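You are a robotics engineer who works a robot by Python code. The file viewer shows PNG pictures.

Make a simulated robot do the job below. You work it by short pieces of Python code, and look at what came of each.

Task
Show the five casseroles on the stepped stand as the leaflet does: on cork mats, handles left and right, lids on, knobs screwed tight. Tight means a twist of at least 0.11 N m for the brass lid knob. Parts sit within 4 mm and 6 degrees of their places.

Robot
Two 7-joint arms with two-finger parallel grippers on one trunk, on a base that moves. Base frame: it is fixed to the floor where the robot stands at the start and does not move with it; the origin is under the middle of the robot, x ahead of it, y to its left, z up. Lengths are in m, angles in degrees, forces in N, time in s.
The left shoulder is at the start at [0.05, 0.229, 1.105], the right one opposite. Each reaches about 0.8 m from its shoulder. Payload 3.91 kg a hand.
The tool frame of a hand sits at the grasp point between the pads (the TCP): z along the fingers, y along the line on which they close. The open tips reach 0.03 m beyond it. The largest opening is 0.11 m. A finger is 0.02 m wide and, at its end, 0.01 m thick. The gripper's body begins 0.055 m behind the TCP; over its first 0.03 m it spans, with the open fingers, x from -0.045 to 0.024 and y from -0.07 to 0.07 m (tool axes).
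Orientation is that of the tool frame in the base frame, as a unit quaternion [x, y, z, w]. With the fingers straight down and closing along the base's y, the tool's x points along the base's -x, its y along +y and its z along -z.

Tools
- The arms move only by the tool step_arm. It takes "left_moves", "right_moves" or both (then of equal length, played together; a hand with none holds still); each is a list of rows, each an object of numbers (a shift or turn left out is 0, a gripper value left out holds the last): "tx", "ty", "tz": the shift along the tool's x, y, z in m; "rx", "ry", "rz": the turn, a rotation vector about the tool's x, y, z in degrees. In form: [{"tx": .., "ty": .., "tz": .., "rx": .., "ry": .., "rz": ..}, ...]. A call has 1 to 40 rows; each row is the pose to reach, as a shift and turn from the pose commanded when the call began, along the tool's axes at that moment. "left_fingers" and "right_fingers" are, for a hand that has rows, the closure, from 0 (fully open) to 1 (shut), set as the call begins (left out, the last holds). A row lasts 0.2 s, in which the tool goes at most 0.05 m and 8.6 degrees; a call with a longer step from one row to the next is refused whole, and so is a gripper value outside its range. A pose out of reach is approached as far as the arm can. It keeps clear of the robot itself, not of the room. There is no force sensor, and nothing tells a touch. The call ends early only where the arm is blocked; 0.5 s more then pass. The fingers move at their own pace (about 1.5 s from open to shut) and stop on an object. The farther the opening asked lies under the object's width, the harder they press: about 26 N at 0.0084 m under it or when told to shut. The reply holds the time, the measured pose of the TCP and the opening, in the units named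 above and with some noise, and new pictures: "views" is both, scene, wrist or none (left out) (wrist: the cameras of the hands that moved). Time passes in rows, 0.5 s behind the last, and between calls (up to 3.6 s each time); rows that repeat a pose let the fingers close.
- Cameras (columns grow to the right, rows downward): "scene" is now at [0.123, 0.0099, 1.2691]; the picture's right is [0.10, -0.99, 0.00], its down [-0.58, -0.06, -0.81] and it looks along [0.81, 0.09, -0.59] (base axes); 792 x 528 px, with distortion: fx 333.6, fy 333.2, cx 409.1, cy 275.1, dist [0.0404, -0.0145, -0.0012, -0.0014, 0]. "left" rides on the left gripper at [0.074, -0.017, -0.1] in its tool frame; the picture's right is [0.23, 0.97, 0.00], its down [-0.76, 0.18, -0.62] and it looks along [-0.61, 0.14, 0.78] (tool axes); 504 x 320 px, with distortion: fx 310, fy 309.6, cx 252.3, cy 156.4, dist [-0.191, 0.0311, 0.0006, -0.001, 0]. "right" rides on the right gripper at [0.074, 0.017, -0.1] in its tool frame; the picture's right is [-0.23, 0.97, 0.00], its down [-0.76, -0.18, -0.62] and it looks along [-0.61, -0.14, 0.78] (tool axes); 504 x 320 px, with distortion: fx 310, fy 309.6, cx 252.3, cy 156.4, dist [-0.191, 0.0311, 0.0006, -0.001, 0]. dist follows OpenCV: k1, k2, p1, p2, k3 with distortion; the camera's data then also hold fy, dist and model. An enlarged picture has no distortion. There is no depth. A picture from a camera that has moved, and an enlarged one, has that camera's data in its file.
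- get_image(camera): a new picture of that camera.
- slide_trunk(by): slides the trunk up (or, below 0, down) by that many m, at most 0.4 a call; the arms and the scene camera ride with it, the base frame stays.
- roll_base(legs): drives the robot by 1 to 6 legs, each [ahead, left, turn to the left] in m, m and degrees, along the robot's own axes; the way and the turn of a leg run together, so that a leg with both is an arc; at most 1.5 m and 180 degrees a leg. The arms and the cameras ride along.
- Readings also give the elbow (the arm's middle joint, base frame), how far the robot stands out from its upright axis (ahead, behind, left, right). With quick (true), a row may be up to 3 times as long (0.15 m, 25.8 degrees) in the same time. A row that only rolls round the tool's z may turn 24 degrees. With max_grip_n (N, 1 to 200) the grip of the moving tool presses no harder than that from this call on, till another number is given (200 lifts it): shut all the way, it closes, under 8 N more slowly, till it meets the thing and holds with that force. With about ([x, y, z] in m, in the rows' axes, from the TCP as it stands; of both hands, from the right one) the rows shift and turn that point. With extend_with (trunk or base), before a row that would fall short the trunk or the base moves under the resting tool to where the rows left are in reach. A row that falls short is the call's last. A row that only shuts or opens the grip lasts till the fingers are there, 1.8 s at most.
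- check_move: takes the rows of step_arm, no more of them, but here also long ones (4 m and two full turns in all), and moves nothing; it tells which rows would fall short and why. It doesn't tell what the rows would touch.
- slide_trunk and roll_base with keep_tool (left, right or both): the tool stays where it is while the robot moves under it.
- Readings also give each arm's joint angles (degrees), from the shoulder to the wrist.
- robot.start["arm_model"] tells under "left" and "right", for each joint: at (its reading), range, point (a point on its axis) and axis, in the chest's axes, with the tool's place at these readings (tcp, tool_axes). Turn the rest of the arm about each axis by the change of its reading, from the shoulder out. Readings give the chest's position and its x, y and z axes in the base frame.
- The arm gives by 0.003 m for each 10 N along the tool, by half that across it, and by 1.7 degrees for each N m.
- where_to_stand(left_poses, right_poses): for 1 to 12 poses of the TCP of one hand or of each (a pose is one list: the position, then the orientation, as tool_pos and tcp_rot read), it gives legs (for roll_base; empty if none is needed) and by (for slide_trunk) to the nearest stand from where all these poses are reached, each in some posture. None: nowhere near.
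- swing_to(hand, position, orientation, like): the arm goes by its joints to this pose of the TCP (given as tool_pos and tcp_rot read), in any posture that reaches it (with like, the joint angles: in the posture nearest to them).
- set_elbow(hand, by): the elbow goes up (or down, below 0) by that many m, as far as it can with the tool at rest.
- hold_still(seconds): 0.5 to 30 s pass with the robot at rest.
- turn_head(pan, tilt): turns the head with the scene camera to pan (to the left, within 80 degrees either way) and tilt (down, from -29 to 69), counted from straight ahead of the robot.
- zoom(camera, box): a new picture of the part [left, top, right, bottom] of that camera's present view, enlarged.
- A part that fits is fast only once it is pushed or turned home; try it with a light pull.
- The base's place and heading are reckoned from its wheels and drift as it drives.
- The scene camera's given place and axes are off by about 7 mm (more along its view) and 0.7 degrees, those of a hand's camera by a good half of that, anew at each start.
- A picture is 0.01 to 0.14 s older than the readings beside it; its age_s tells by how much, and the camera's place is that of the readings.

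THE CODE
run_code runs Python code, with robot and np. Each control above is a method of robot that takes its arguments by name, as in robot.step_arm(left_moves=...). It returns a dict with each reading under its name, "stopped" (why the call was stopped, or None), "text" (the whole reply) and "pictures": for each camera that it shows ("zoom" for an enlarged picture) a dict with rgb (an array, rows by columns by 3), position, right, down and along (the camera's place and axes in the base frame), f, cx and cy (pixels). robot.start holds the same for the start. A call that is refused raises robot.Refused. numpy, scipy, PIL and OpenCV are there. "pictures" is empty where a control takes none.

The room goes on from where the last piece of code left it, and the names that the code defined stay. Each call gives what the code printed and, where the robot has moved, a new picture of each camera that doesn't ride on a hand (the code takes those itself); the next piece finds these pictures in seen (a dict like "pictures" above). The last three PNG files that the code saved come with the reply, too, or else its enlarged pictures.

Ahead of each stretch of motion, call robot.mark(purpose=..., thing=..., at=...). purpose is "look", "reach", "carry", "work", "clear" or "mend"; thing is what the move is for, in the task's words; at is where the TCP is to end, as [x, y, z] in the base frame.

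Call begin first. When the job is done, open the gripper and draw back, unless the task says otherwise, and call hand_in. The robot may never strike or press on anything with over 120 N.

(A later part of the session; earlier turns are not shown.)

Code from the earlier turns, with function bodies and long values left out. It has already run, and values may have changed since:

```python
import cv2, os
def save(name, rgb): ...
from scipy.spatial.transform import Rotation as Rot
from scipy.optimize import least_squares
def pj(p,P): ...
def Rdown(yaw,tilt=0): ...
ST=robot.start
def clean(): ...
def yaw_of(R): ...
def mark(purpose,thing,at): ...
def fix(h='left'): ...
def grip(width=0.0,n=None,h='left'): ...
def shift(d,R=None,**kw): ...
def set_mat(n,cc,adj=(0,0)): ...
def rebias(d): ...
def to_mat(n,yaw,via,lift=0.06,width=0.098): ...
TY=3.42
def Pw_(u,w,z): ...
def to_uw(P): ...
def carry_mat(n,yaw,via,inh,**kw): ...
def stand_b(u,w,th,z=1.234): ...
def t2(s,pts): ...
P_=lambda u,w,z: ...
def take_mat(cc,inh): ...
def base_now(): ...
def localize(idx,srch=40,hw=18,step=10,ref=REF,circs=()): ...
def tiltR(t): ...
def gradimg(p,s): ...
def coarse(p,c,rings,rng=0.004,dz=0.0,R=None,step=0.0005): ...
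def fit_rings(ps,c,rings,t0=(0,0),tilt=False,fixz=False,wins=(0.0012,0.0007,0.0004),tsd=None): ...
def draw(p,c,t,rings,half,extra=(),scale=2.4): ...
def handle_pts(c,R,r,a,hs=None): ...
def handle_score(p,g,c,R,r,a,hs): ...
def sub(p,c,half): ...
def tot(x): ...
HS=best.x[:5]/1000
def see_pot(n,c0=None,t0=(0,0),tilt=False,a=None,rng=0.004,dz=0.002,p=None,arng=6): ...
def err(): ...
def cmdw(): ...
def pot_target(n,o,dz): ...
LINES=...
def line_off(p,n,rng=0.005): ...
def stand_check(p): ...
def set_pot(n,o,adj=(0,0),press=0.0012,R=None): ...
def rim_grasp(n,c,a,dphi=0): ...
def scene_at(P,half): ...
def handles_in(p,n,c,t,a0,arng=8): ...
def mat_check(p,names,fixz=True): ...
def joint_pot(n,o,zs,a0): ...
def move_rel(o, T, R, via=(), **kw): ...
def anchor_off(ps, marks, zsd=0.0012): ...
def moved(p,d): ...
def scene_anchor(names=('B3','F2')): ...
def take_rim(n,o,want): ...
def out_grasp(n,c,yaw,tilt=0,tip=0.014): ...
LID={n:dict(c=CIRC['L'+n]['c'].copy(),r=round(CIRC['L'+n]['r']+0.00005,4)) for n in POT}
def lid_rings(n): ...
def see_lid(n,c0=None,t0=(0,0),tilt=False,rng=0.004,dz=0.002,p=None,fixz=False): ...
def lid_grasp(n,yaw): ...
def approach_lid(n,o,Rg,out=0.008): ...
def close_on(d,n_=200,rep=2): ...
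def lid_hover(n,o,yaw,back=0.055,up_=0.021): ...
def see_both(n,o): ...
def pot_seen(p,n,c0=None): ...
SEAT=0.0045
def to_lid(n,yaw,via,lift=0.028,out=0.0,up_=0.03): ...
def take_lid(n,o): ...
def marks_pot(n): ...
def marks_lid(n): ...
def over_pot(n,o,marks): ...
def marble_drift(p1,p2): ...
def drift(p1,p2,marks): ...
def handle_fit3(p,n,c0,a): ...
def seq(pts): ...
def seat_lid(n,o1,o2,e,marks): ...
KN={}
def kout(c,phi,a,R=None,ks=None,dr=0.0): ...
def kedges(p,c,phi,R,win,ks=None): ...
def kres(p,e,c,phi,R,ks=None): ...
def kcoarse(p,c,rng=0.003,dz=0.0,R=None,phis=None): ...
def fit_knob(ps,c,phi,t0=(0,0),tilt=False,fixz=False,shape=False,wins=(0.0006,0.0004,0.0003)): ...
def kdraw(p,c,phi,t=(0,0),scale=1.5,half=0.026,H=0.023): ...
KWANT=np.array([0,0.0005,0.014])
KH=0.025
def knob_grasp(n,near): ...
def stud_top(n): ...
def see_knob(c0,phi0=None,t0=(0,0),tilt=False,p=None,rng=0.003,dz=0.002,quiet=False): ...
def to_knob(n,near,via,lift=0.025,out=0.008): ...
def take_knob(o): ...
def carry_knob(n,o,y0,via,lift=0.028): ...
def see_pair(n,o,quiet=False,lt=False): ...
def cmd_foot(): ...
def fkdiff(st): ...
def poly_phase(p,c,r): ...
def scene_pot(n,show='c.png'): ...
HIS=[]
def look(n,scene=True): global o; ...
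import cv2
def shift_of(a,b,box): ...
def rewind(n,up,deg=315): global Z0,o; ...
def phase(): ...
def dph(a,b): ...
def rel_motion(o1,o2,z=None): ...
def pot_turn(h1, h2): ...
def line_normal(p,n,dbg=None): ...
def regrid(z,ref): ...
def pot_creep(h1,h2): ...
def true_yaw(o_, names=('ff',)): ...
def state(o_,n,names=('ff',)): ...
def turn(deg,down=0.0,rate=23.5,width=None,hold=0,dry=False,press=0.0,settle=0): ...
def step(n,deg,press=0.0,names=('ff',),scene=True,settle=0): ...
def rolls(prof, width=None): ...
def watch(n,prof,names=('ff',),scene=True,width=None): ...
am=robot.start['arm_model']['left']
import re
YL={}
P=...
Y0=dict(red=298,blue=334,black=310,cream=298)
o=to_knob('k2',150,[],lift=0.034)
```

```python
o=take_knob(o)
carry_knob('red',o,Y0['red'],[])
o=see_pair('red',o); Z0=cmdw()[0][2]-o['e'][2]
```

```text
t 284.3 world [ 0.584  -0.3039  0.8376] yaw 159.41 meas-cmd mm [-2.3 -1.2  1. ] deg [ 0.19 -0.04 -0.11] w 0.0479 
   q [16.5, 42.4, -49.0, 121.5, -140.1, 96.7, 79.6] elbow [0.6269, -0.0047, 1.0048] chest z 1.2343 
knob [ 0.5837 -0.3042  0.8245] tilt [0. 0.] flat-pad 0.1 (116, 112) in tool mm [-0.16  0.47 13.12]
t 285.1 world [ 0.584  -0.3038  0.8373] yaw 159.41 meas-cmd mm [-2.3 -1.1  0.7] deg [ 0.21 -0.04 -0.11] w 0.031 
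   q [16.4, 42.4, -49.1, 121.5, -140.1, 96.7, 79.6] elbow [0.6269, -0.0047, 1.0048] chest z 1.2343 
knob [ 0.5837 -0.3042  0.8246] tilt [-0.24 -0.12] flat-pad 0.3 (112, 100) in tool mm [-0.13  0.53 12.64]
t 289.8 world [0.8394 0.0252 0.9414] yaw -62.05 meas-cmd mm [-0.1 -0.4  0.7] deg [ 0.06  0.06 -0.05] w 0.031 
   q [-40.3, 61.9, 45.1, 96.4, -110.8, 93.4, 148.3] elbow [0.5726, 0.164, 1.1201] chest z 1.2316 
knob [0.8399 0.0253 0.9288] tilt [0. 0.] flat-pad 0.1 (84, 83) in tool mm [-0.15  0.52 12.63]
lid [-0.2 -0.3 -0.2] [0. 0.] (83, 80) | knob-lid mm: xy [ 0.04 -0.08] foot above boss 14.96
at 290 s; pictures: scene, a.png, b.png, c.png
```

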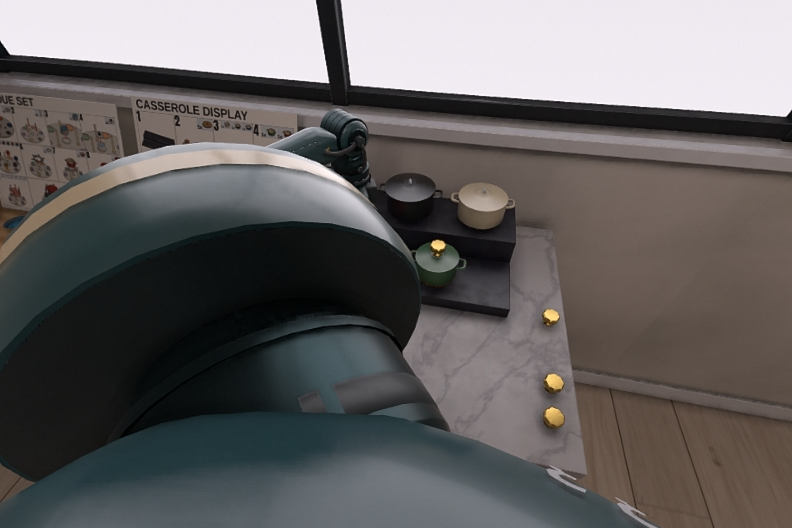

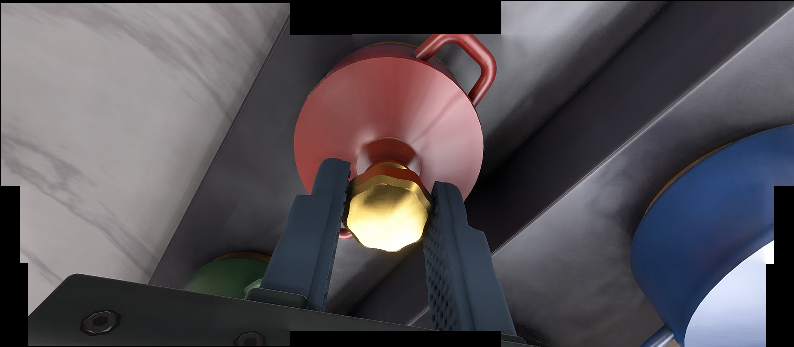

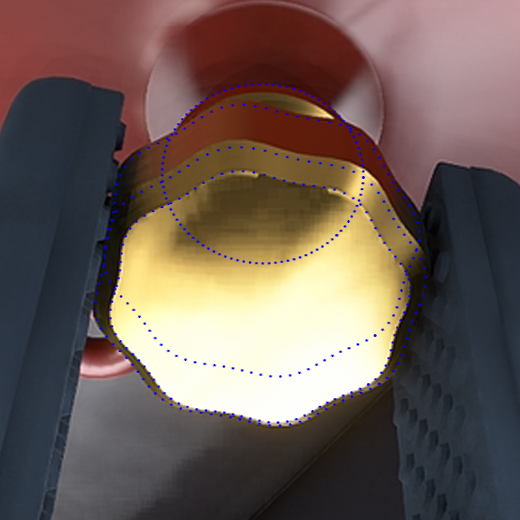

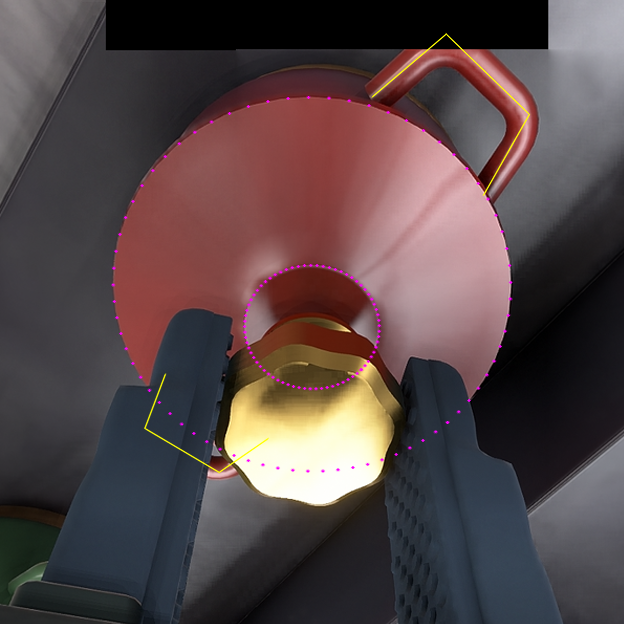

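```python
def pot_off(o_,n,names=('ff','bf')):
    e=next((t for t in (true_yaw(o_,(k,)) for k in names) if t and t[2][0]>60 and t[2][1]<0.3),None)
    a=handles_in(o_['p'],n,o_['lid']-[0,0,SEAT],(0,0),TY,12); return a[0]-TY,None if e is None else e[1],a[1]/a[2]
def look(n,scene=False):
    global o
    o=see_pair(n,o,quiet=True); ph=poly_phase(o['p'],o['lid'],LID[n]['r']); d=(o['R'].T@(o['lid']-o['P']))[2]-0.0085-KH; po=pot_off(o,n)
    print('   in tool',(o['inh']*1000).round(2),'pad %.1f'%o['rel'],'cmd foot %.2f'%(cmd_foot()*1000),'lid dist %.2f'%(d*1000),'polygon %d %.3f %.2f'%ph[:3],'| handles off %.1f'%po[0],'edge err',po[1],'q %.2f'%po[2])
    HIS.append(dict(n=n,o=o,t=ST['t'],po=po,ph=ph[2],zs=scene_pot(n,'a.png') if scene else None))
def set_on(n,scene=False):
    global TOT,F0
    assert np.abs(o['e'][:2]).max()<0.003
    shift(np.r_[-o['e'][:2],0.0028-o['e'][2]],v=0.04,acc=0.15); look(n,scene); TOT=0; F0=o['e'][2]
    assert 0.0035<F0<0.0052 and np.abs(o['e'][:2]).max()<0.0006
def stroke(n,deg=315,press=0.001,scene=False):
    global TOT
    mark('work','brass lid knob',cmdw()[0]-[0,0,deg/360*0.001+press])
    turn(deg,deg/360*0.001,press=press); TOT+=deg; look(n,scene); print('== total',TOT,'down %.2f of %.2f mm'%((F0-o['e'][2])*1000,TOT/360))
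look('red'); set_on('red'); stroke('red',press=0.0)
```

```text
lid [-0.2 -0.3 -0.2] [0. 0.] (83, 80) | knob-lid mm: xy [ 0.03 -0.07] foot above boss 14.99
   in tool [-0.14  0.51 12.6 ] pad 0.0 cmd foot 14.96 lid dist 27.59 polygon 48 0.034 3.54 | handles off -0.8 edge err -0.002 q 1.42
t 290.7 world [0.8396 0.0246 0.9321] yaw -62.16 meas-cmd mm [ 0.1 -1.1  3.6] deg [-0.1   0.11 -0.16] w 0.031 
   q [-39.9, 61.8, 43.1, 95.5, -111.1, 91.8, 147.9] elbow [0.5723, 0.1644, 1.1205] chest z 1.2317 
lid [ 0.2 -1.   1.3] [0. 0.] (92, 81) | knob-lid mm: xy [-0.13 -0.03] foot above boss 4.19
   in tool [-0.11  0.51 12.55] pad 0.1 cmd foot 2.77 lid dist 16.75 polygon 48 0.039 3.51 | handles off -0.6 edge err 0.013 q 1.33
t 294.1 world [0.8396 0.0239 0.9304] yaw -17.27 meas-cmd mm [ 0.2 -1.8  2.8] deg [-0.18 -0.05 -0.27] w 0.031 
   q [-49.7, 66.1, 46.0, 95.4, -105.6, 85.4, -165.2] elbow [0.5751, 0.1728, 1.1501] chest z 1.2327 
lid [-0.  -1.3  0.4] [0. 0.] (95, 91) | knob-lid mm: xy [-0.16 -0.08] foot above boss 3.45
   in tool [-0.04  0.5  12.44] pad 0.1 cmd foot 1.90 lid dist 15.89 polygon 48 0.029 3.01 | handles off -1.0 edge err -0.5 q 1.50
== total 315 down 0.74 of 0.88 mm
at 294 s; pictures: scene, a.png, b.png, c.png
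```

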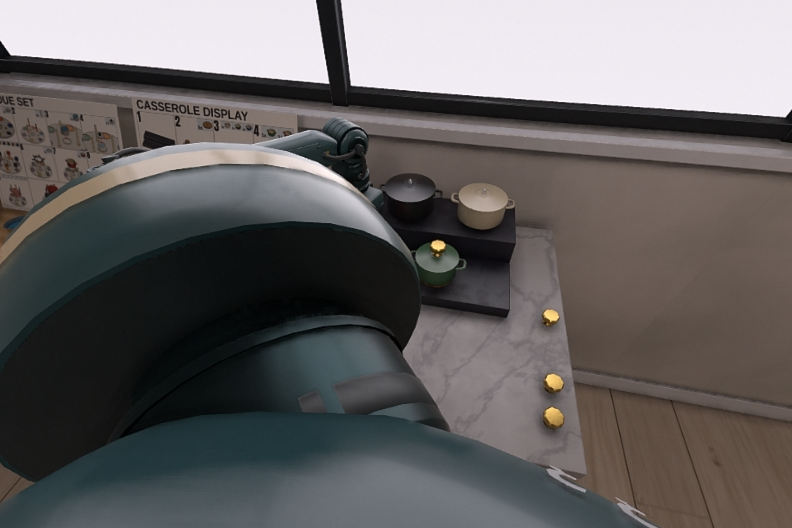

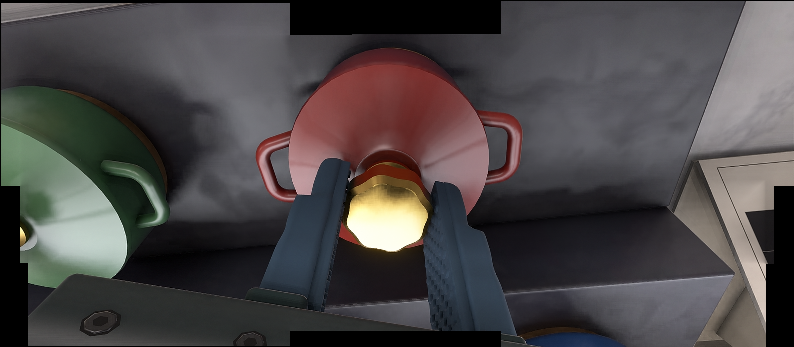

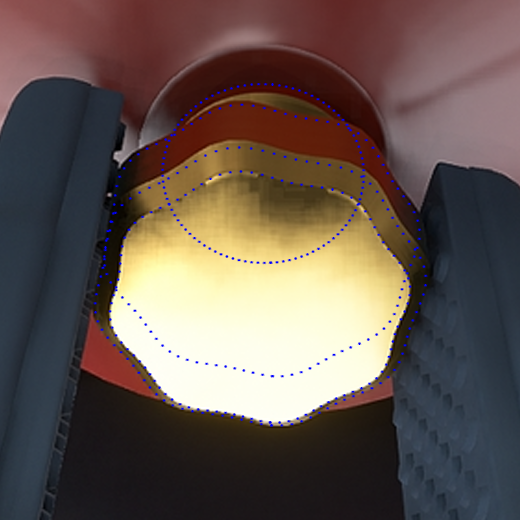

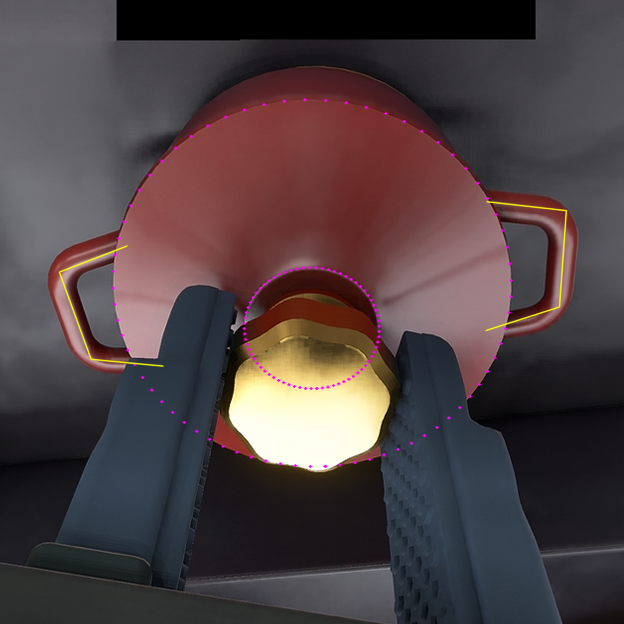

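```python
def rewind(n,up=None,deg=315):
    global o,Z0
    if up is None: up=float(np.clip((o['e'][2]-cmd_foot())*0.7+(0.0135-o['inh'][2]),0,0.0035))
    mark('work','brass lid knob',cmdw()[0]+[0,0,up])
    turn(-deg,press=-up,width=0.044,hold=2)
    o=see_knob(o['c'],o['phi'],rng=0.003,quiet=True); o=see_pair(n,o,quiet=True); print('   open: in tool',(o['inh']*1000).round(2),'pad %.1f'%o['rel'])
    assert np.abs(o['inh'][:2]-KWANT[:2]).max()<0.002 and abs(o['rel'])<6 and 0.010<o['inh'][2]<0.016
    grip(0.0); Z0=cmdw()[0][2]-o['e'][2]; assert 0.028<ST['left_gripper_width']<0.034
def run_down(n,k,scene=False):
    for i in range(k):
        rewind(n); stroke(n,scene=scene)
        assert abs((F0-o['e'][2])*1000-TOT/360)<0.35 and abs(HIS[-1]['po'][0])<3.5
run_down('red',3)
```

```text
t 298.1 world [0.8388 0.0244 0.931 ] yaw -61.80 meas-cmd mm [-0.7 -1.3  1.2] deg [ 0.01 -0.2   0.2 ] w 0.0439 
   q [-25.0, 52.4, 41.8, 95.7, -123.2, 102.3, 142.5] elbow [0.5625, 0.1345, 1.0633] chest z 1.2333 
lid [-0.4 -1.1  1.2] [0. 0.] (95, 84) | knob-lid mm: xy [-0.03  0.  ] foot above boss 3.37
   open: in tool [-0.2   0.77 12.35] pad 0.4
t 298.9 world [0.8397 0.024  0.9312] yaw -62.02 meas-cmd mm [ 0.2 -1.6  1.4] deg [-0.2   0.25 -0.02] w 0.0313 
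   q [-24.7, 52.7, 41.5, 95.2, -122.8, 102.6, 142.3] elbow [0.5632, 0.1348, 1.0654] chest z 1.2333 
t 302.5 world [0.8383 0.0248 0.9302] yaw -17.34 meas-cmd mm [-1.1 -0.9  2.3] deg [-0.2  -0.   -0.34] w 0.0313 
   q [-48.3, 65.5, 45.3, 95.5, -106.4, 86.0, -165.5] elbow [0.5724, 0.1707, 1.1441] chest z 1.2324 
lid [-1.5 -0.4  1.2] [0. 0.] (95, 88) | knob-lid mm: xy [-0.1  -0.08] foot above boss 2.59
   in tool [ 0.04  0.5  12.42] pad -0.1 cmd foot 1.50 lid dist 15.01 polygon 48 0.034 2.09 | handles off -1.4 edge err -0.367 q 1.55
== total 630 down 1.60 of 1.75 mm
t 306.5 world [0.8393 0.0244 0.9308] yaw -61.72 meas-cmd mm [-0.1 -1.3  1.1] deg [-0.04 -0.2   0.28] w 0.0441 
   q [-25.1, 52.5, 41.6, 95.6, -123.2, 102.1, 142.5] elbow [0.5622, 0.1335, 1.0663] chest z 1.2345 
lid [-0.3 -1.6  1. ] [0. 0.] (99, 89) | knob-lid mm: xy [-0.04  0.06] foot above boss 2.49
   open: in tool [-0.27  0.14 13.31] pad 0.0
t 307.3 world [0.8392 0.0244 0.9308] yaw -61.77 meas-cmd mm [-0.2 -1.3  1.1] deg [-0.01 -0.21  0.23] w 0.0311 
   q [-25.1, 52.5, 41.6, 95.6, -123.2, 102.1, 142.5] elbow [0.5622, 0.1335, 1.0663] chest z 1.2345 
t 310.7 world [0.8383 0.0246 0.93  ] yaw -17.02 meas-cmd mm [-1.2 -1.1  2.2] deg [ 0.26  0.12 -0.02] w 0.0311 
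   q [-48.7, 65.8, 45.4, 95.5, -106.3, 86.1, -164.9] elbow [0.5756, 0.1697, 1.1455] chest z 1.2317 
lid [-1.3 -0.6  1.2] [0. 0.] (95, 92) | knob-lid mm: xy [ 0.11 -0.05] foot above boss 1.73
   in tool [-0.41  0.58 13.09] pad -0.6 cmd foot 0.62 lid dist 14.82 polygon 48 0.035 0.73 | handles off -2.4 edge err -0.717 q 1.52
== total 945 down 2.46 of 2.62 mm
t 314.7 world [0.8382 0.0249 0.9297] yaw -61.84 meas-cmd mm [-1.3 -0.8  0.6] deg [-0.06 -0.12  0.16] w 0.0439 
   q [-24.8, 52.3, 41.6, 95.5, -123.3, 102.3, 142.4] elbow [0.5627, 0.1359, 1.0663] chest z 1.2336 
lid [-1.6 -0.6  0.3] [0. 0.] (101, 98) | knob-lid mm: xy [-0.01  0.01] foot above boss 1.64
   open: in tool [ 0.16  0.33 13.67] pad -0.0
t 315.5 world [0.8382 0.025  0.9297] yaw -61.80 meas-cmd mm [-1.3 -0.7  0.7] deg [-0.02 -0.09  0.2 ] w 0.031 
   q [-24.8, 52.3, 41.6, 95.5, -123.3, 102.3, 142.4] elbow [0.5627, 0.1359, 1.0663] chest z 1.2336 
t 319.0 world [0.8389 0.0242 0.9282] yaw -17.04 meas-cmd mm [-0.5 -1.5  1.1] deg [-0.01 -0.17 -0.04] w 0.031 
   q [-48.3, 65.4, 44.9, 95.6, -106.7, 85.6, -165.0] elbow [0.5739, 0.1703, 1.1493] chest z 1.2335 
lid [-0.7 -1.   0. ] [0. 0.] (98, 95) | knob-lid mm: xy [-0.08  0.01] foot above boss 0.78
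   in tool [-0.07  0.55 13.4 ] pad -0.8 cmd foot -0.23 lid dist 14.18 polygon 48 0.038 1.18 | handles off -1.8 edge err -0.179 q 1.51
== total 1260 down 3.42 of 3.50 mm
at 319 s; pictures: scene, a.png, b.png, c.png
```

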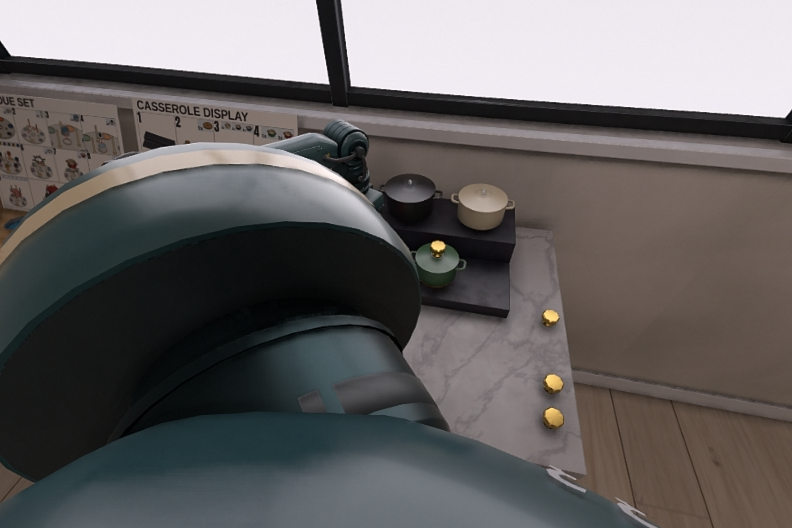

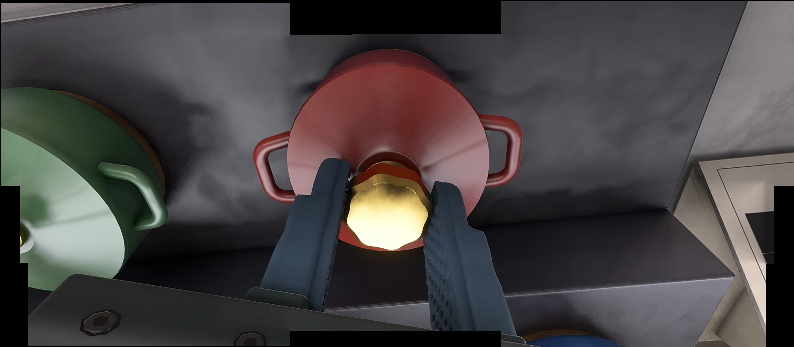

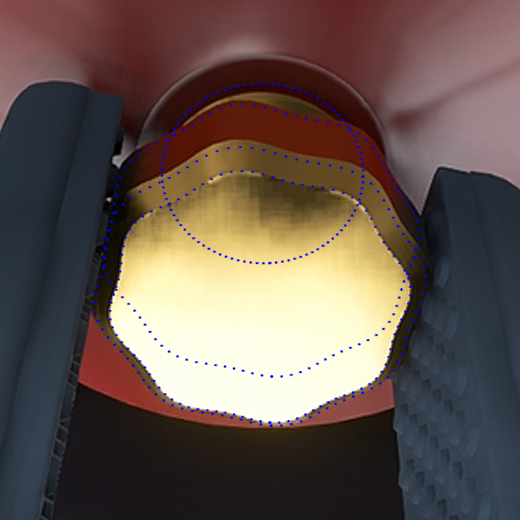

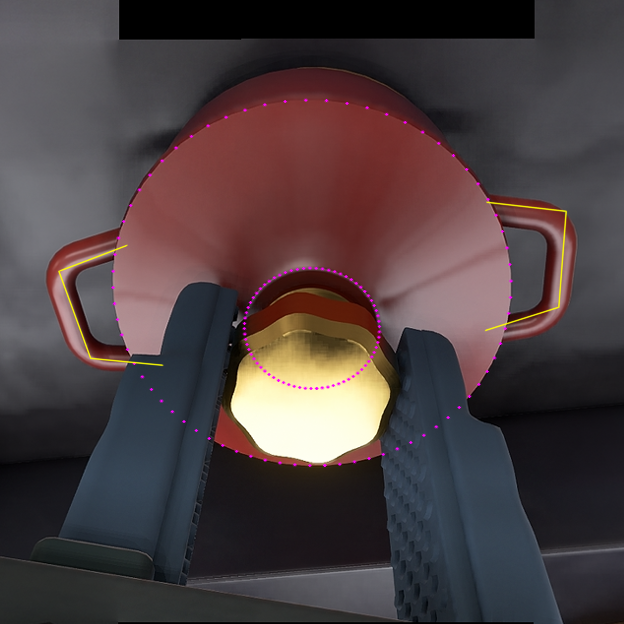

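```python
rewind('red',deg=270)
stroke('red',205)
```

```text
t 322.7 world [0.8387 0.0228 0.9289] yaw -106.74 meas-cmd mm [-0.7 -2.9  0.9] deg [ 0.   -0.12  0.26] w 0.0441 
   q [-28.0, 54.5, 41.4, 95.6, -120.5, 99.9, 99.2] elbow [0.5618, 0.1425, 1.0773] chest z 1.2337 
lid [-0.6 -3.4  0.8] [0. 0.] (102, 98) | knob-lid mm: xy [-0.05  0.01] foot above boss 0.64
   open: in tool [-0.28  0.8  13.44] pad -0.9
t 323.4 world [0.8385 0.0245 0.9292] yaw -106.96 meas-cmd mm [-1.  -1.2  1.3] deg [ 0.04 -0.05  0.04] w 0.0311 
   q [-28.0, 54.5, 41.4, 95.6, -120.5, 99.9, 98.9] elbow [0.5648, 0.1434, 1.0774] chest z 1.2337 
t 325.8 world [0.8389 0.0247 0.9267] yaw 48.13 meas-cmd mm [-0.6 -1.   0.3] deg [-0.16  0.19  0.13] w 0.0311 
   q [-47.8, 65.5, 44.8, 95.3, -106.5, 86.1, -100.1] elbow [0.5762, 0.1689, 1.1444] chest z 1.2335 
lid [-1.5 -0.6 -1.2] [0. 0.] (97, 88) | knob-lid mm: xy [0.11 0.1 ] foot above boss 0.19
   in tool [-0.25  0.56 13.72] pad -1.0 cmd foot -0.93 lid dist 13.91 polygon 48 0.031 0.04 | handles off -1.2 edge err -0.404 q 1.42
== total 1465 down 4.00 of 4.07 mm
at 326 s; pictures: scene, a.png, b.png, c.png
```

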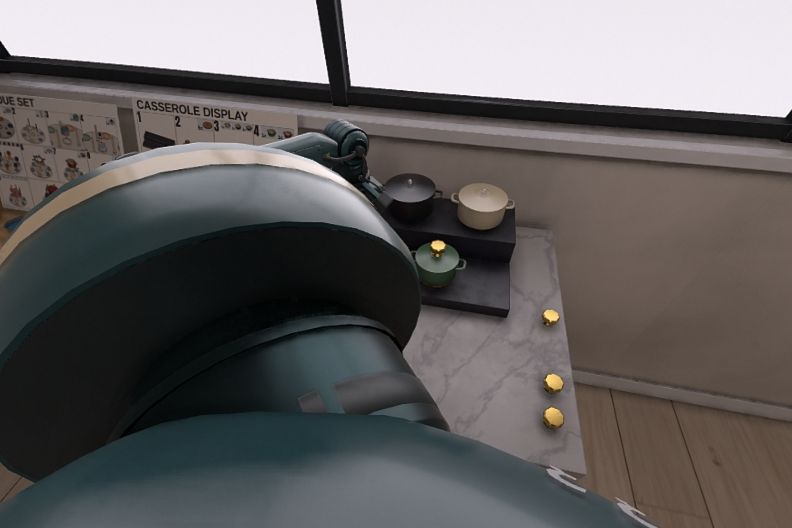

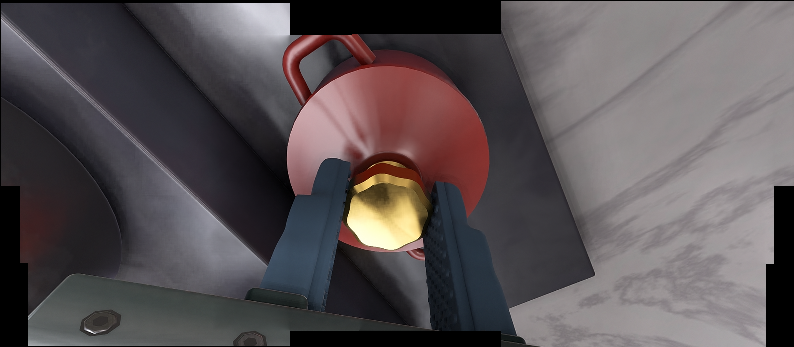

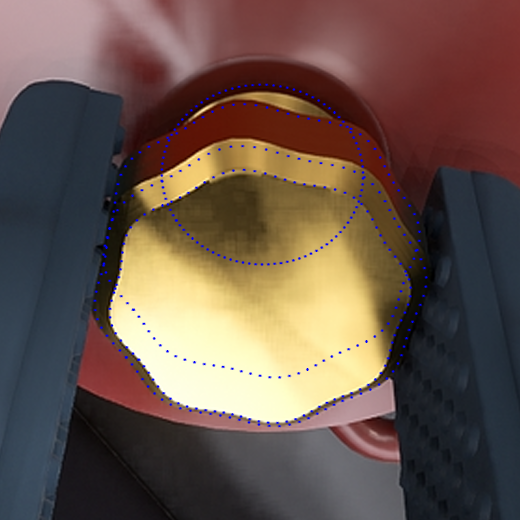

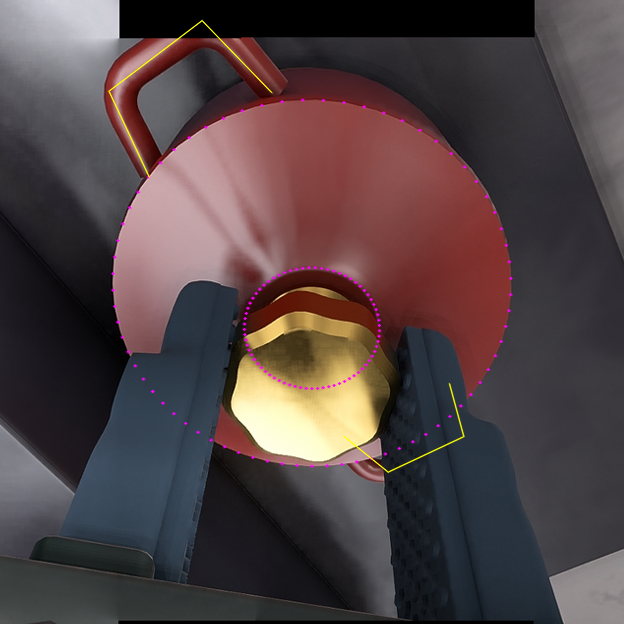

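```python
def tighten(n,deg=12,p=0.0038,names=('ff',),scene=False):
    mark('work','brass lid knob',cmdw()[0])
    return watch(n,[(0,p)]+[(deg*a,p) for a in(0.35,0.75,0.96,1,1)],names,scene)
def let_go(n,names=('ff',),scene=False):
    up=o['e'][2]-cmd_foot(); mark('clear','brass lid knob',cmdw()[0]+[0,0,up])
    dy,dl=watch(n,[(0,-up)]*3,names,scene,width=0.048); print('spring-back %.2f deg = %.2f N m'%(-dy,-dy/1.7))
tighten('red')
```

```text
t 327.1 world [0.8404 0.0245 0.9276] yaw 36.00 meas-cmd mm [ 0.9 -1.2  5. ] deg [-0.04  0.05  0.  ] w 0.0311 
   q [-48.7, 65.9, 44.9, 95.1, -106.0, 85.3, -112.1] elbow [0.5751, 0.171, 1.1501] chest z 1.2325 
lid [ 0.1 -0.7 -0.2] [0. 0.] (97, 93) | knob-lid mm: xy [0.1  0.04] foot above boss 0.14
   in tool [-0.25  0.56 13.67] pad -0.8 cmd foot -4.73 lid dist 13.81 polygon 48 0.036 4.51 | handles off -3.4 edge err -0.082 q 1.41
>> cmd -12.0 hand -12.45 lid -3.35 pad twist 0.26 age 0.116
at 327 s; pictures: scene, a.png, b.png, c.png
```

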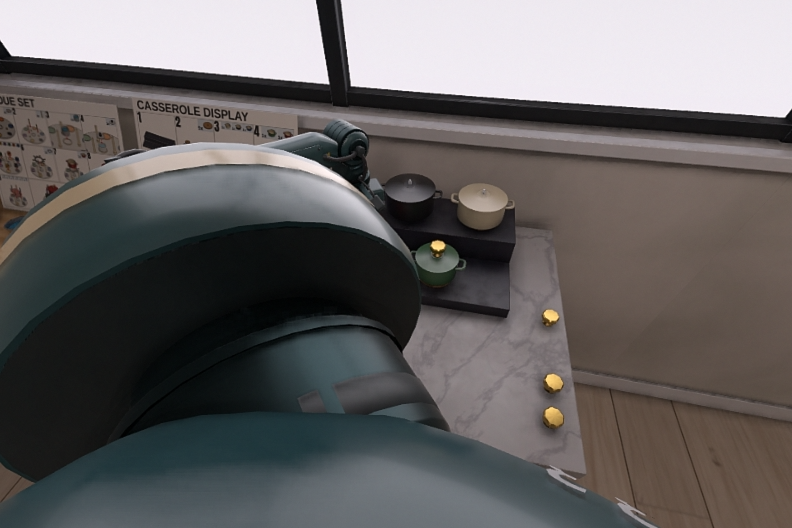

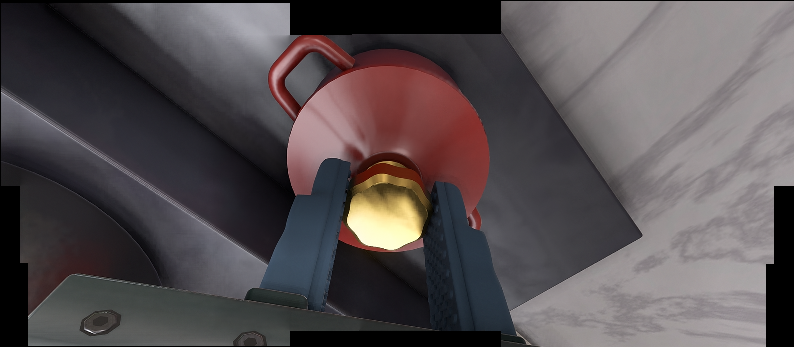

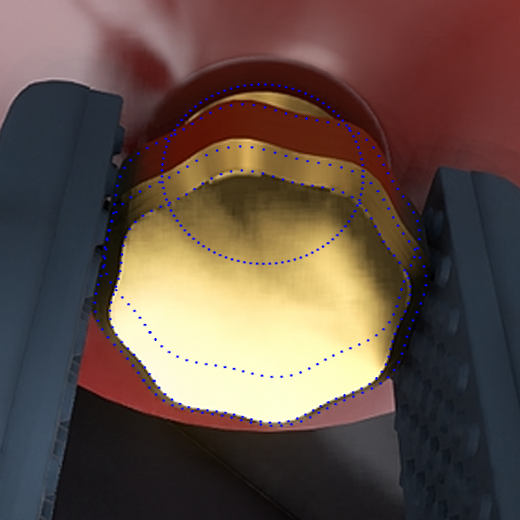

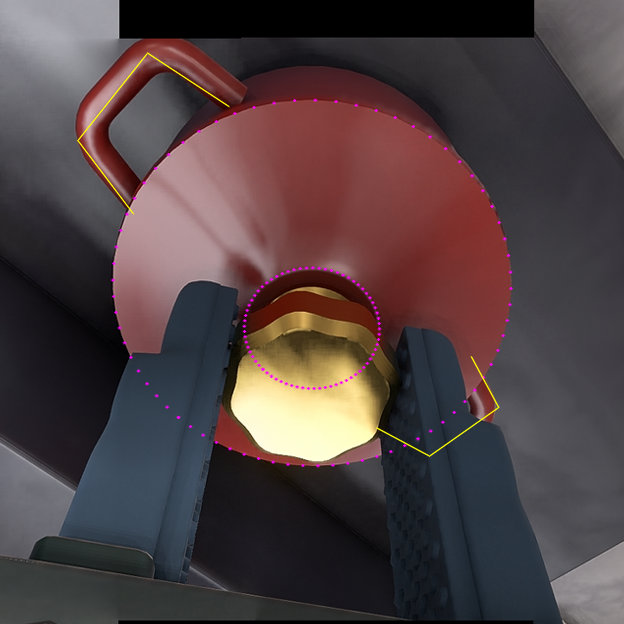

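```python
let_go('red')
print(HS)
```

```text
t 327.8 world [0.8395 0.0246 0.9273] yaw 36.02 meas-cmd mm [ 0.  -1.  -0.2] deg [-0.09  0.05  0.02] w 0.0479 
   q [-48.8, 65.7, 45.1, 95.4, -106.2, 85.5, -112.1] elbow [0.5754, 0.1718, 1.1434] chest z 1.2334 
lid [-0.2 -1.6  0.6] [0. 0.] (96, 92) | knob-lid mm: xy [0.01 0.02] foot above boss 0.18
   in tool [-0.01 -0.59 12.48] pad -0.8 cmd foot 0.14 lid dist 12.66 polygon 48 0.032 4.75 | handles off -3.0 edge err 0.069 q 1.37
>> cmd 0.0 hand -0.13 lid 0.09 pad twist -0.06 age 0.115
spring-back 0.13 deg = 0.08 N m
[ 0.0153  0.0113  0.014  -0.0067  0.003 ]
at 328 s; pictures: scene, a.png, b.png, c.png
```

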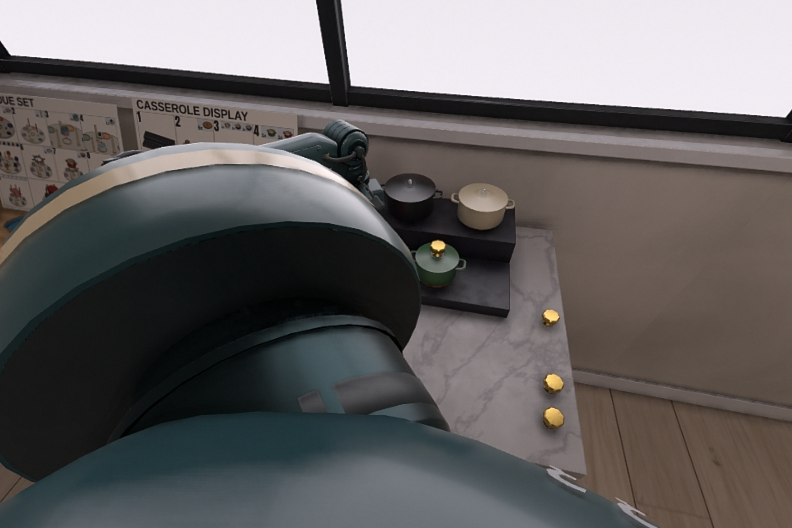

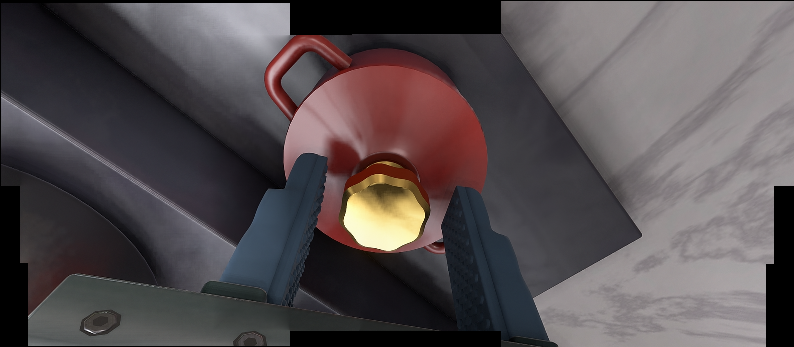

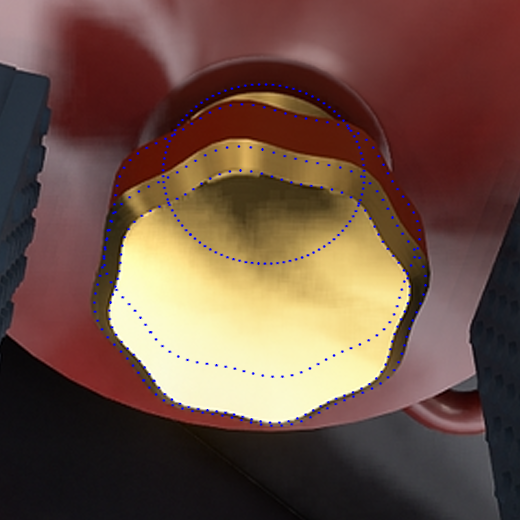

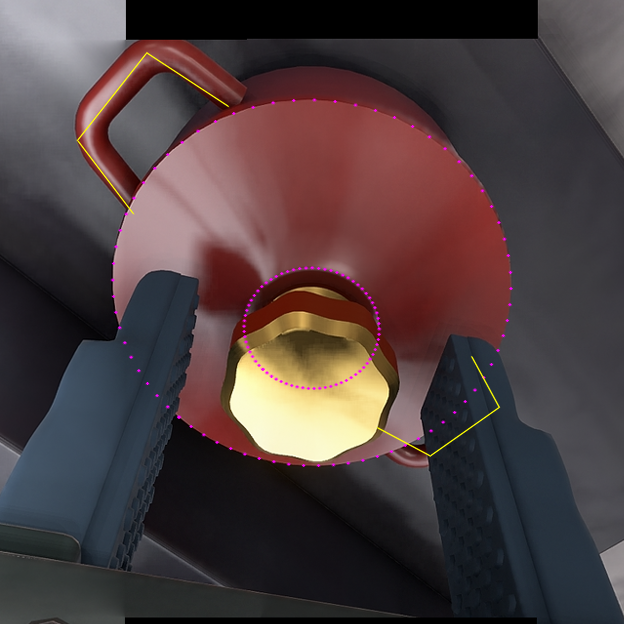

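```python
def refine_pose(p,names=('ff','fl','bf')):
    Ns={n:line_normal(p,n) for n in names}; Ns={n:v for n,v in Ns.items() if v and v[1]>40}
    def cam(x):
        Q=Rot.from_rotvec(x[:3],degrees=True).as_matrix(); q=dict(p); q['position']=p['position']+x[3:]/1000
        for k in('right','down','along'): q[k]=Q@p[k]
        return q,Q
    def f(x):
        q,Q=cam(x); r=[]
        for n,v in Ns.items():
            for X in LINES[n]: r.append((Q@v[0])@(Pw_(*X)-q['position'])*1000/0.05)
        return np.r_[r,x[:3]/0.3,x[3:]/1.5]
    s=least_squares(f,np.zeros(6)); print('   lines',{n:v[1:] for n,v in Ns.items()},'corr',s.x.round(2)); return cam(s.x)[0]
def rect(p,c,z,half=0.07,res=0.0002):
    g=np.arange(-half,half,res); X,Y=np.meshgrid(g,-g); P=np.c_[X.ravel()+c[0],Y.ravel()+c[1],np.full(X.size,z)]
    u=pj(p,P).reshape(len(g),len(g),2).astype(np.float32); return cv2.remap(p['rgb'].astype(np.uint8),u[...,0],u[...,1],cv2.INTER_CUBIC)
ims=[]
for h in HIS[-3:]:
    q=refine_pose(h['o']['p']); h['q']=q
    rg=[(LID['red']['r'],0)]; c,t,k=fit_rings([q],coarse(q,LID['red']['c'],rg,0.004,0.003),rg); h['lidq']=c
    print(h['t'],'lid',((c-LID['red']['c'])*1000).round(2),'phase',poly_phase(q,c,LID['red']['r']),'handles',handles_in(q,'red',c-[0,0,SEAT],(0,0),TY,12))
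    ims.append(rect(q,LID['red']['c'],LID['red']['c'][2]-SEAT+HS[3]))
clean(); save('a.png',np.hstack(ims))
```

```text
lines {'ff': (167, 0.05), 'fl': (56, 0.02), 'bf': (233, 0.17)} corr [-0.15 -0.02  0.44  0.01  1.24 -0.41]
325.8 lid [-1.95  0.53 -1.91] phase (48, np.float64(0.031), np.float64(0.53), 1067) handles (np.float64(2.61999999999996), np.float32(7.7035956), np.float32(5.399999))
   lines {'ff': (158, 0.07), 'fl': (96, 0.02), 'bf': (222, 0.14)} corr [-0.14  0.06  0.1  -0.93  1.27 -1.4 ]
327.1 lid [-1.02  0.28 -1.92] phase (48, np.float64(0.037), np.float64(4.64), 1105) handles (np.float64(0.21999999999996867), np.float32(8.332213), np.float32(5.9965496))
   lines {'ff': (158, 0.07), 'fl': (77, 0.02), 'bf': (83, 0.69)} corr [-0.55  0.12 -0.02 -0.47  3.79 -0.41]
327.8 lid [-0.86  0.78 -0.83] phase (48, np.float64(0.033), np.float64(4.84), 1089) handles (np.float64(0.6199999999999672), np.float32(7.7874894), np.float32(5.968612))
at 328 s; pictures: none, as the robot has not moved
```

View /tmp/a.png

```text
The path /tmp/a.png does not exist. Please provide a valid path.
```

```python
print(os.getcwd())
def ecc_rot(A,B,mask):
    A,B=[cv2.GaussianBlur((x[...,0].astype(np.float32)-x[...,2]),(0,0),1.0) for x in(A,B)]
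    M=np.eye(2,3,dtype=np.float32); cc,M=cv2.findTransformECC(A,B,M,cv2.MOTION_EUCLIDEAN,(3,200,1e-7),mask.astype(np.uint8),1)
    c=np.array([A.shape[1]/2,A.shape[0]/2,1]); d=(M@c-c[:2])*0.2; return round(cc,3),'turn %.2f'%-np.degrees(np.arctan2(M[1,0],M[0,0])),'centre shift mm',np.round([d[0],-d[1]],2)
g=np.arange(-0.07,0.07,0.0002); X,Y=np.meshgrid(g,-g)
mask=(np.hypot(X,Y)>0.047)&(Y<-0.04)&(np.abs(X)<0.03)&(Y>-0.064)
print(ecc_rot(ims[0],ims[1],mask),ecc_rot(ims[1],ims[2],mask))
out=np.hstack(ims).copy(); out[:,:700][mask]//=2
save('b.png',out)
```

```text
/workdir/runs/start0
(0.836, 'turn 3.09', 'centre shift mm', array([-3.31, -0.8 ])) (0.994, 'turn -0.29', 'centre shift mm', array([0.86, 0.34]))
at 328 s; pictures: none, as the robot has not moved
```

View /workdir/runs/start0/b.png

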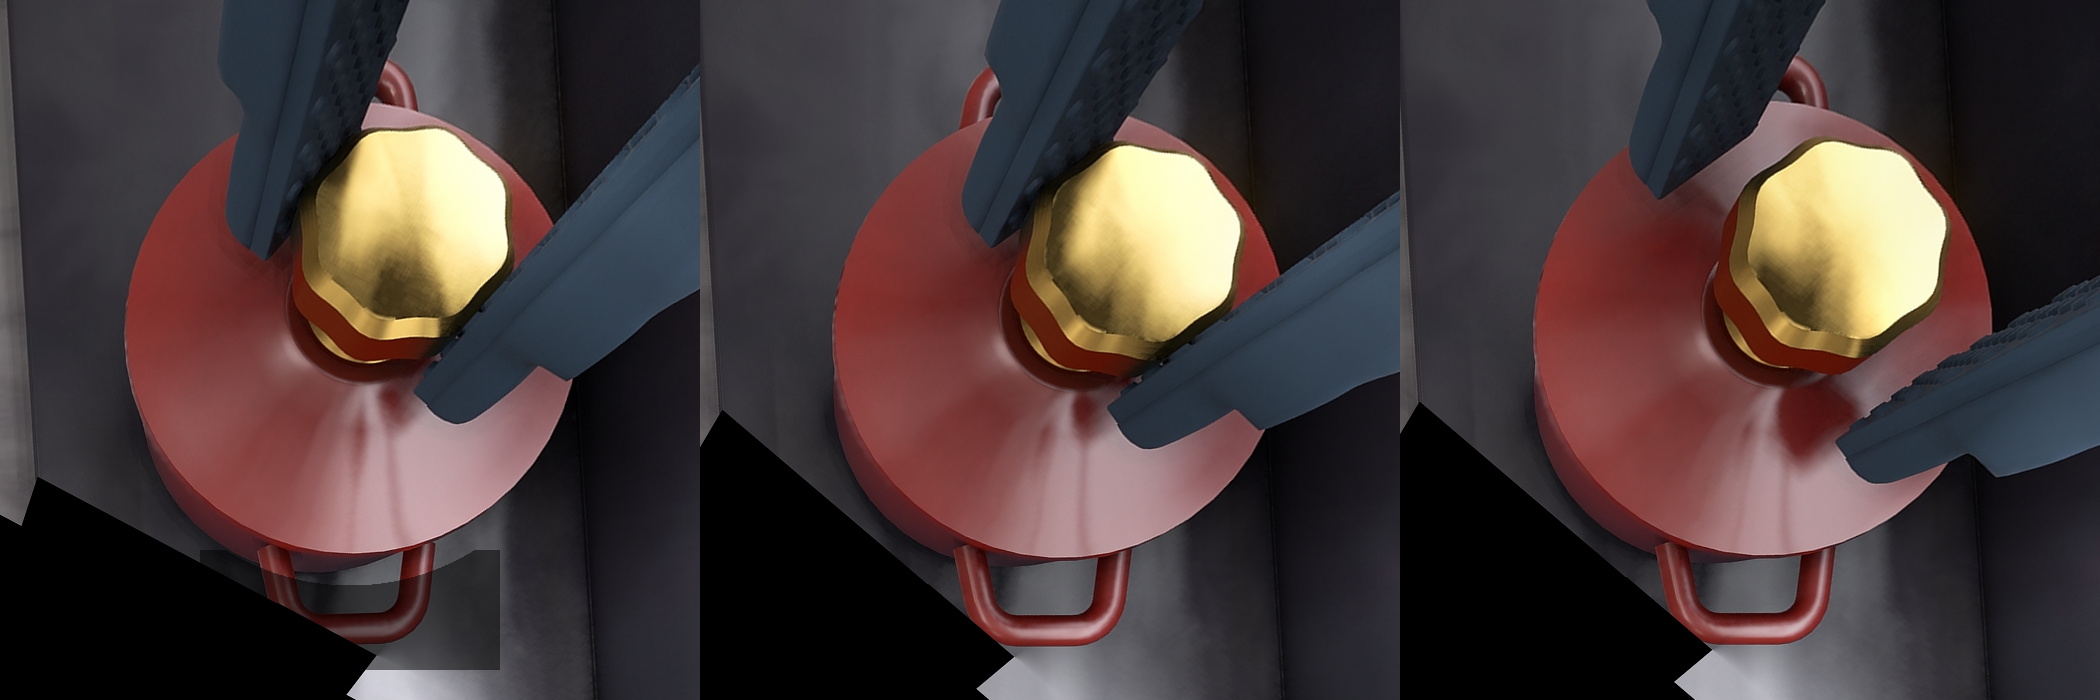

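```python
o=to_knob('k3',174,[],lift=0.034)
```

```text
t 333.4 world [ 0.5927 -0.3947  0.8599] yaw 174.22 meas-cmd mm [-1.  -0.1  1.8] deg [ 0.04 -0.16  0.13] w 0.0479 
   q [35.3, 31.7, -59.6, 108.5, -133.8, 98.6, 98.7] elbow [0.6567, -0.0981, 1.0171] chest z 1.2347 
knob [ 0.5933 -0.3961  0.8252] tilt [0. 0.] flat-pad -0.3 (127, 127) in tool mm [ 0.61  1.44 34.65]
at 333 s; pictures: scene, a.png, b.png
```

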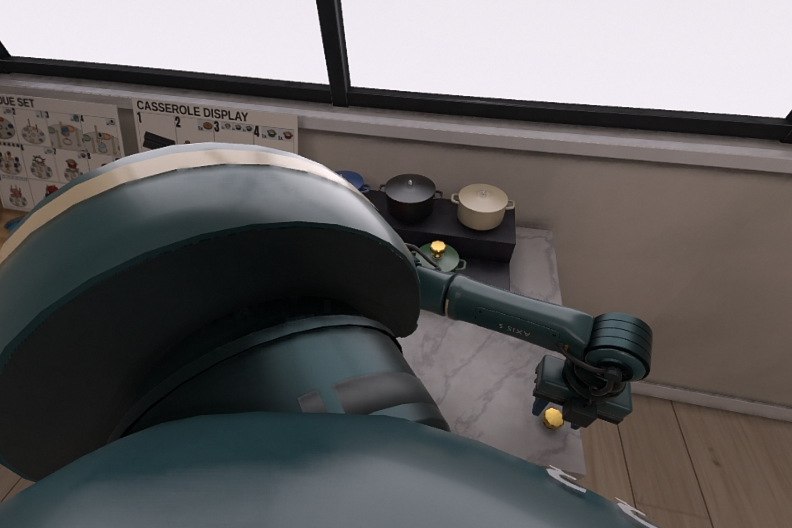

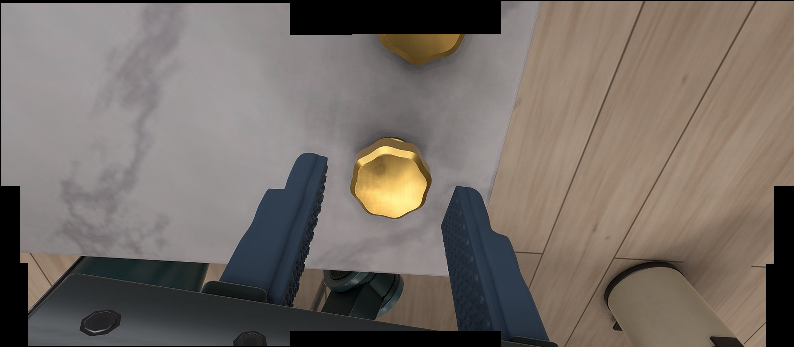

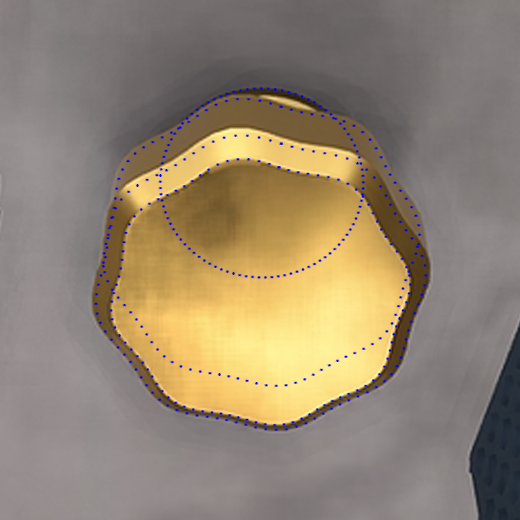

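```python
o=take_knob(o)
P,R=cmdw(); T=stud_top('blue'); f=0.48; y=yaw_of(R)%360
V=P+f*(T-P); V[2]=1.01
carry_knob('blue',o,Y0['blue'],[(V,Rdown(y+0.52*(Y0['blue']-y)),0.12)])
o=see_pair('blue',o); Z0=cmdw()[0][2]-o['e'][2]; look('blue')
```

```text
t 334.6 world [ 0.5927 -0.3957  0.8368] yaw 173.68 meas-cmd mm [-1.6 -0.2 -0.6] deg [ 0.1  -0.07 -0.15] w 0.0479 
   q [34.2, 31.3, -60.8, 105.6, -135.4, 95.5, 97.0] elbow [0.6523, -0.0949, 1.0141] chest z 1.2347 
knob [ 0.5925 -0.3959  0.8234] tilt [0. 0.] flat-pad 0.1 (127, 125) in tool mm [-0.18  0.19 13.4 ]
t 335.4 world [ 0.5926 -0.396   0.8373] yaw 173.65 meas-cmd mm [-1.7 -0.4 -0.1] deg [ 0.07 -0.08 -0.18] w 0.0309 
   q [34.3, 31.3, -60.8, 105.7, -135.4, 95.5, 97.0] elbow [0.6523, -0.0949, 1.0141] chest z 1.2347 
knob [ 0.5923 -0.3965  0.8238] tilt [ 0.18 -0.04] flat-pad 0.4 (122, 118) in tool mm [-0.24  0.57 13.5 ]
t 340.9 world [0.9749 0.1122 1.011 ] yaw -26.12 meas-cmd mm [ 0.3 -1.3  1.5] deg [ 0.11  0.22 -0.12] w 0.0309 
   q [27.2, 78.9, -11.0, 43.0, -109.0, 94.1, 153.8] elbow [0.6768, 0.0955, 1.1862] chest z 1.2333 
knob [0.9754 0.1126 0.9975] tilt [0. 0.] flat-pad 0.4 (126, 122) in tool mm [-0.35  0.57 13.53]
lid [ 0.4 -0.   1.9] [0. 0.] (91, 85) | knob-lid mm: xy [-0.07 -1.26] foot above boss 13.55
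lid [ 0.4 -0.   1.9] [0. 0.] (93, 85) | knob-lid mm: xy [-0.07 -1.26] foot above boss 13.56
   in tool [-0.34  0.56 13.52] pad 0.4 cmd foot 13.55 lid dist 27.08 polygon 48 0.042 3.34 | handles off -1.0 edge err -0.074 q 1.43
at 341 s; pictures: scene, a.png, b.png, c.png
```

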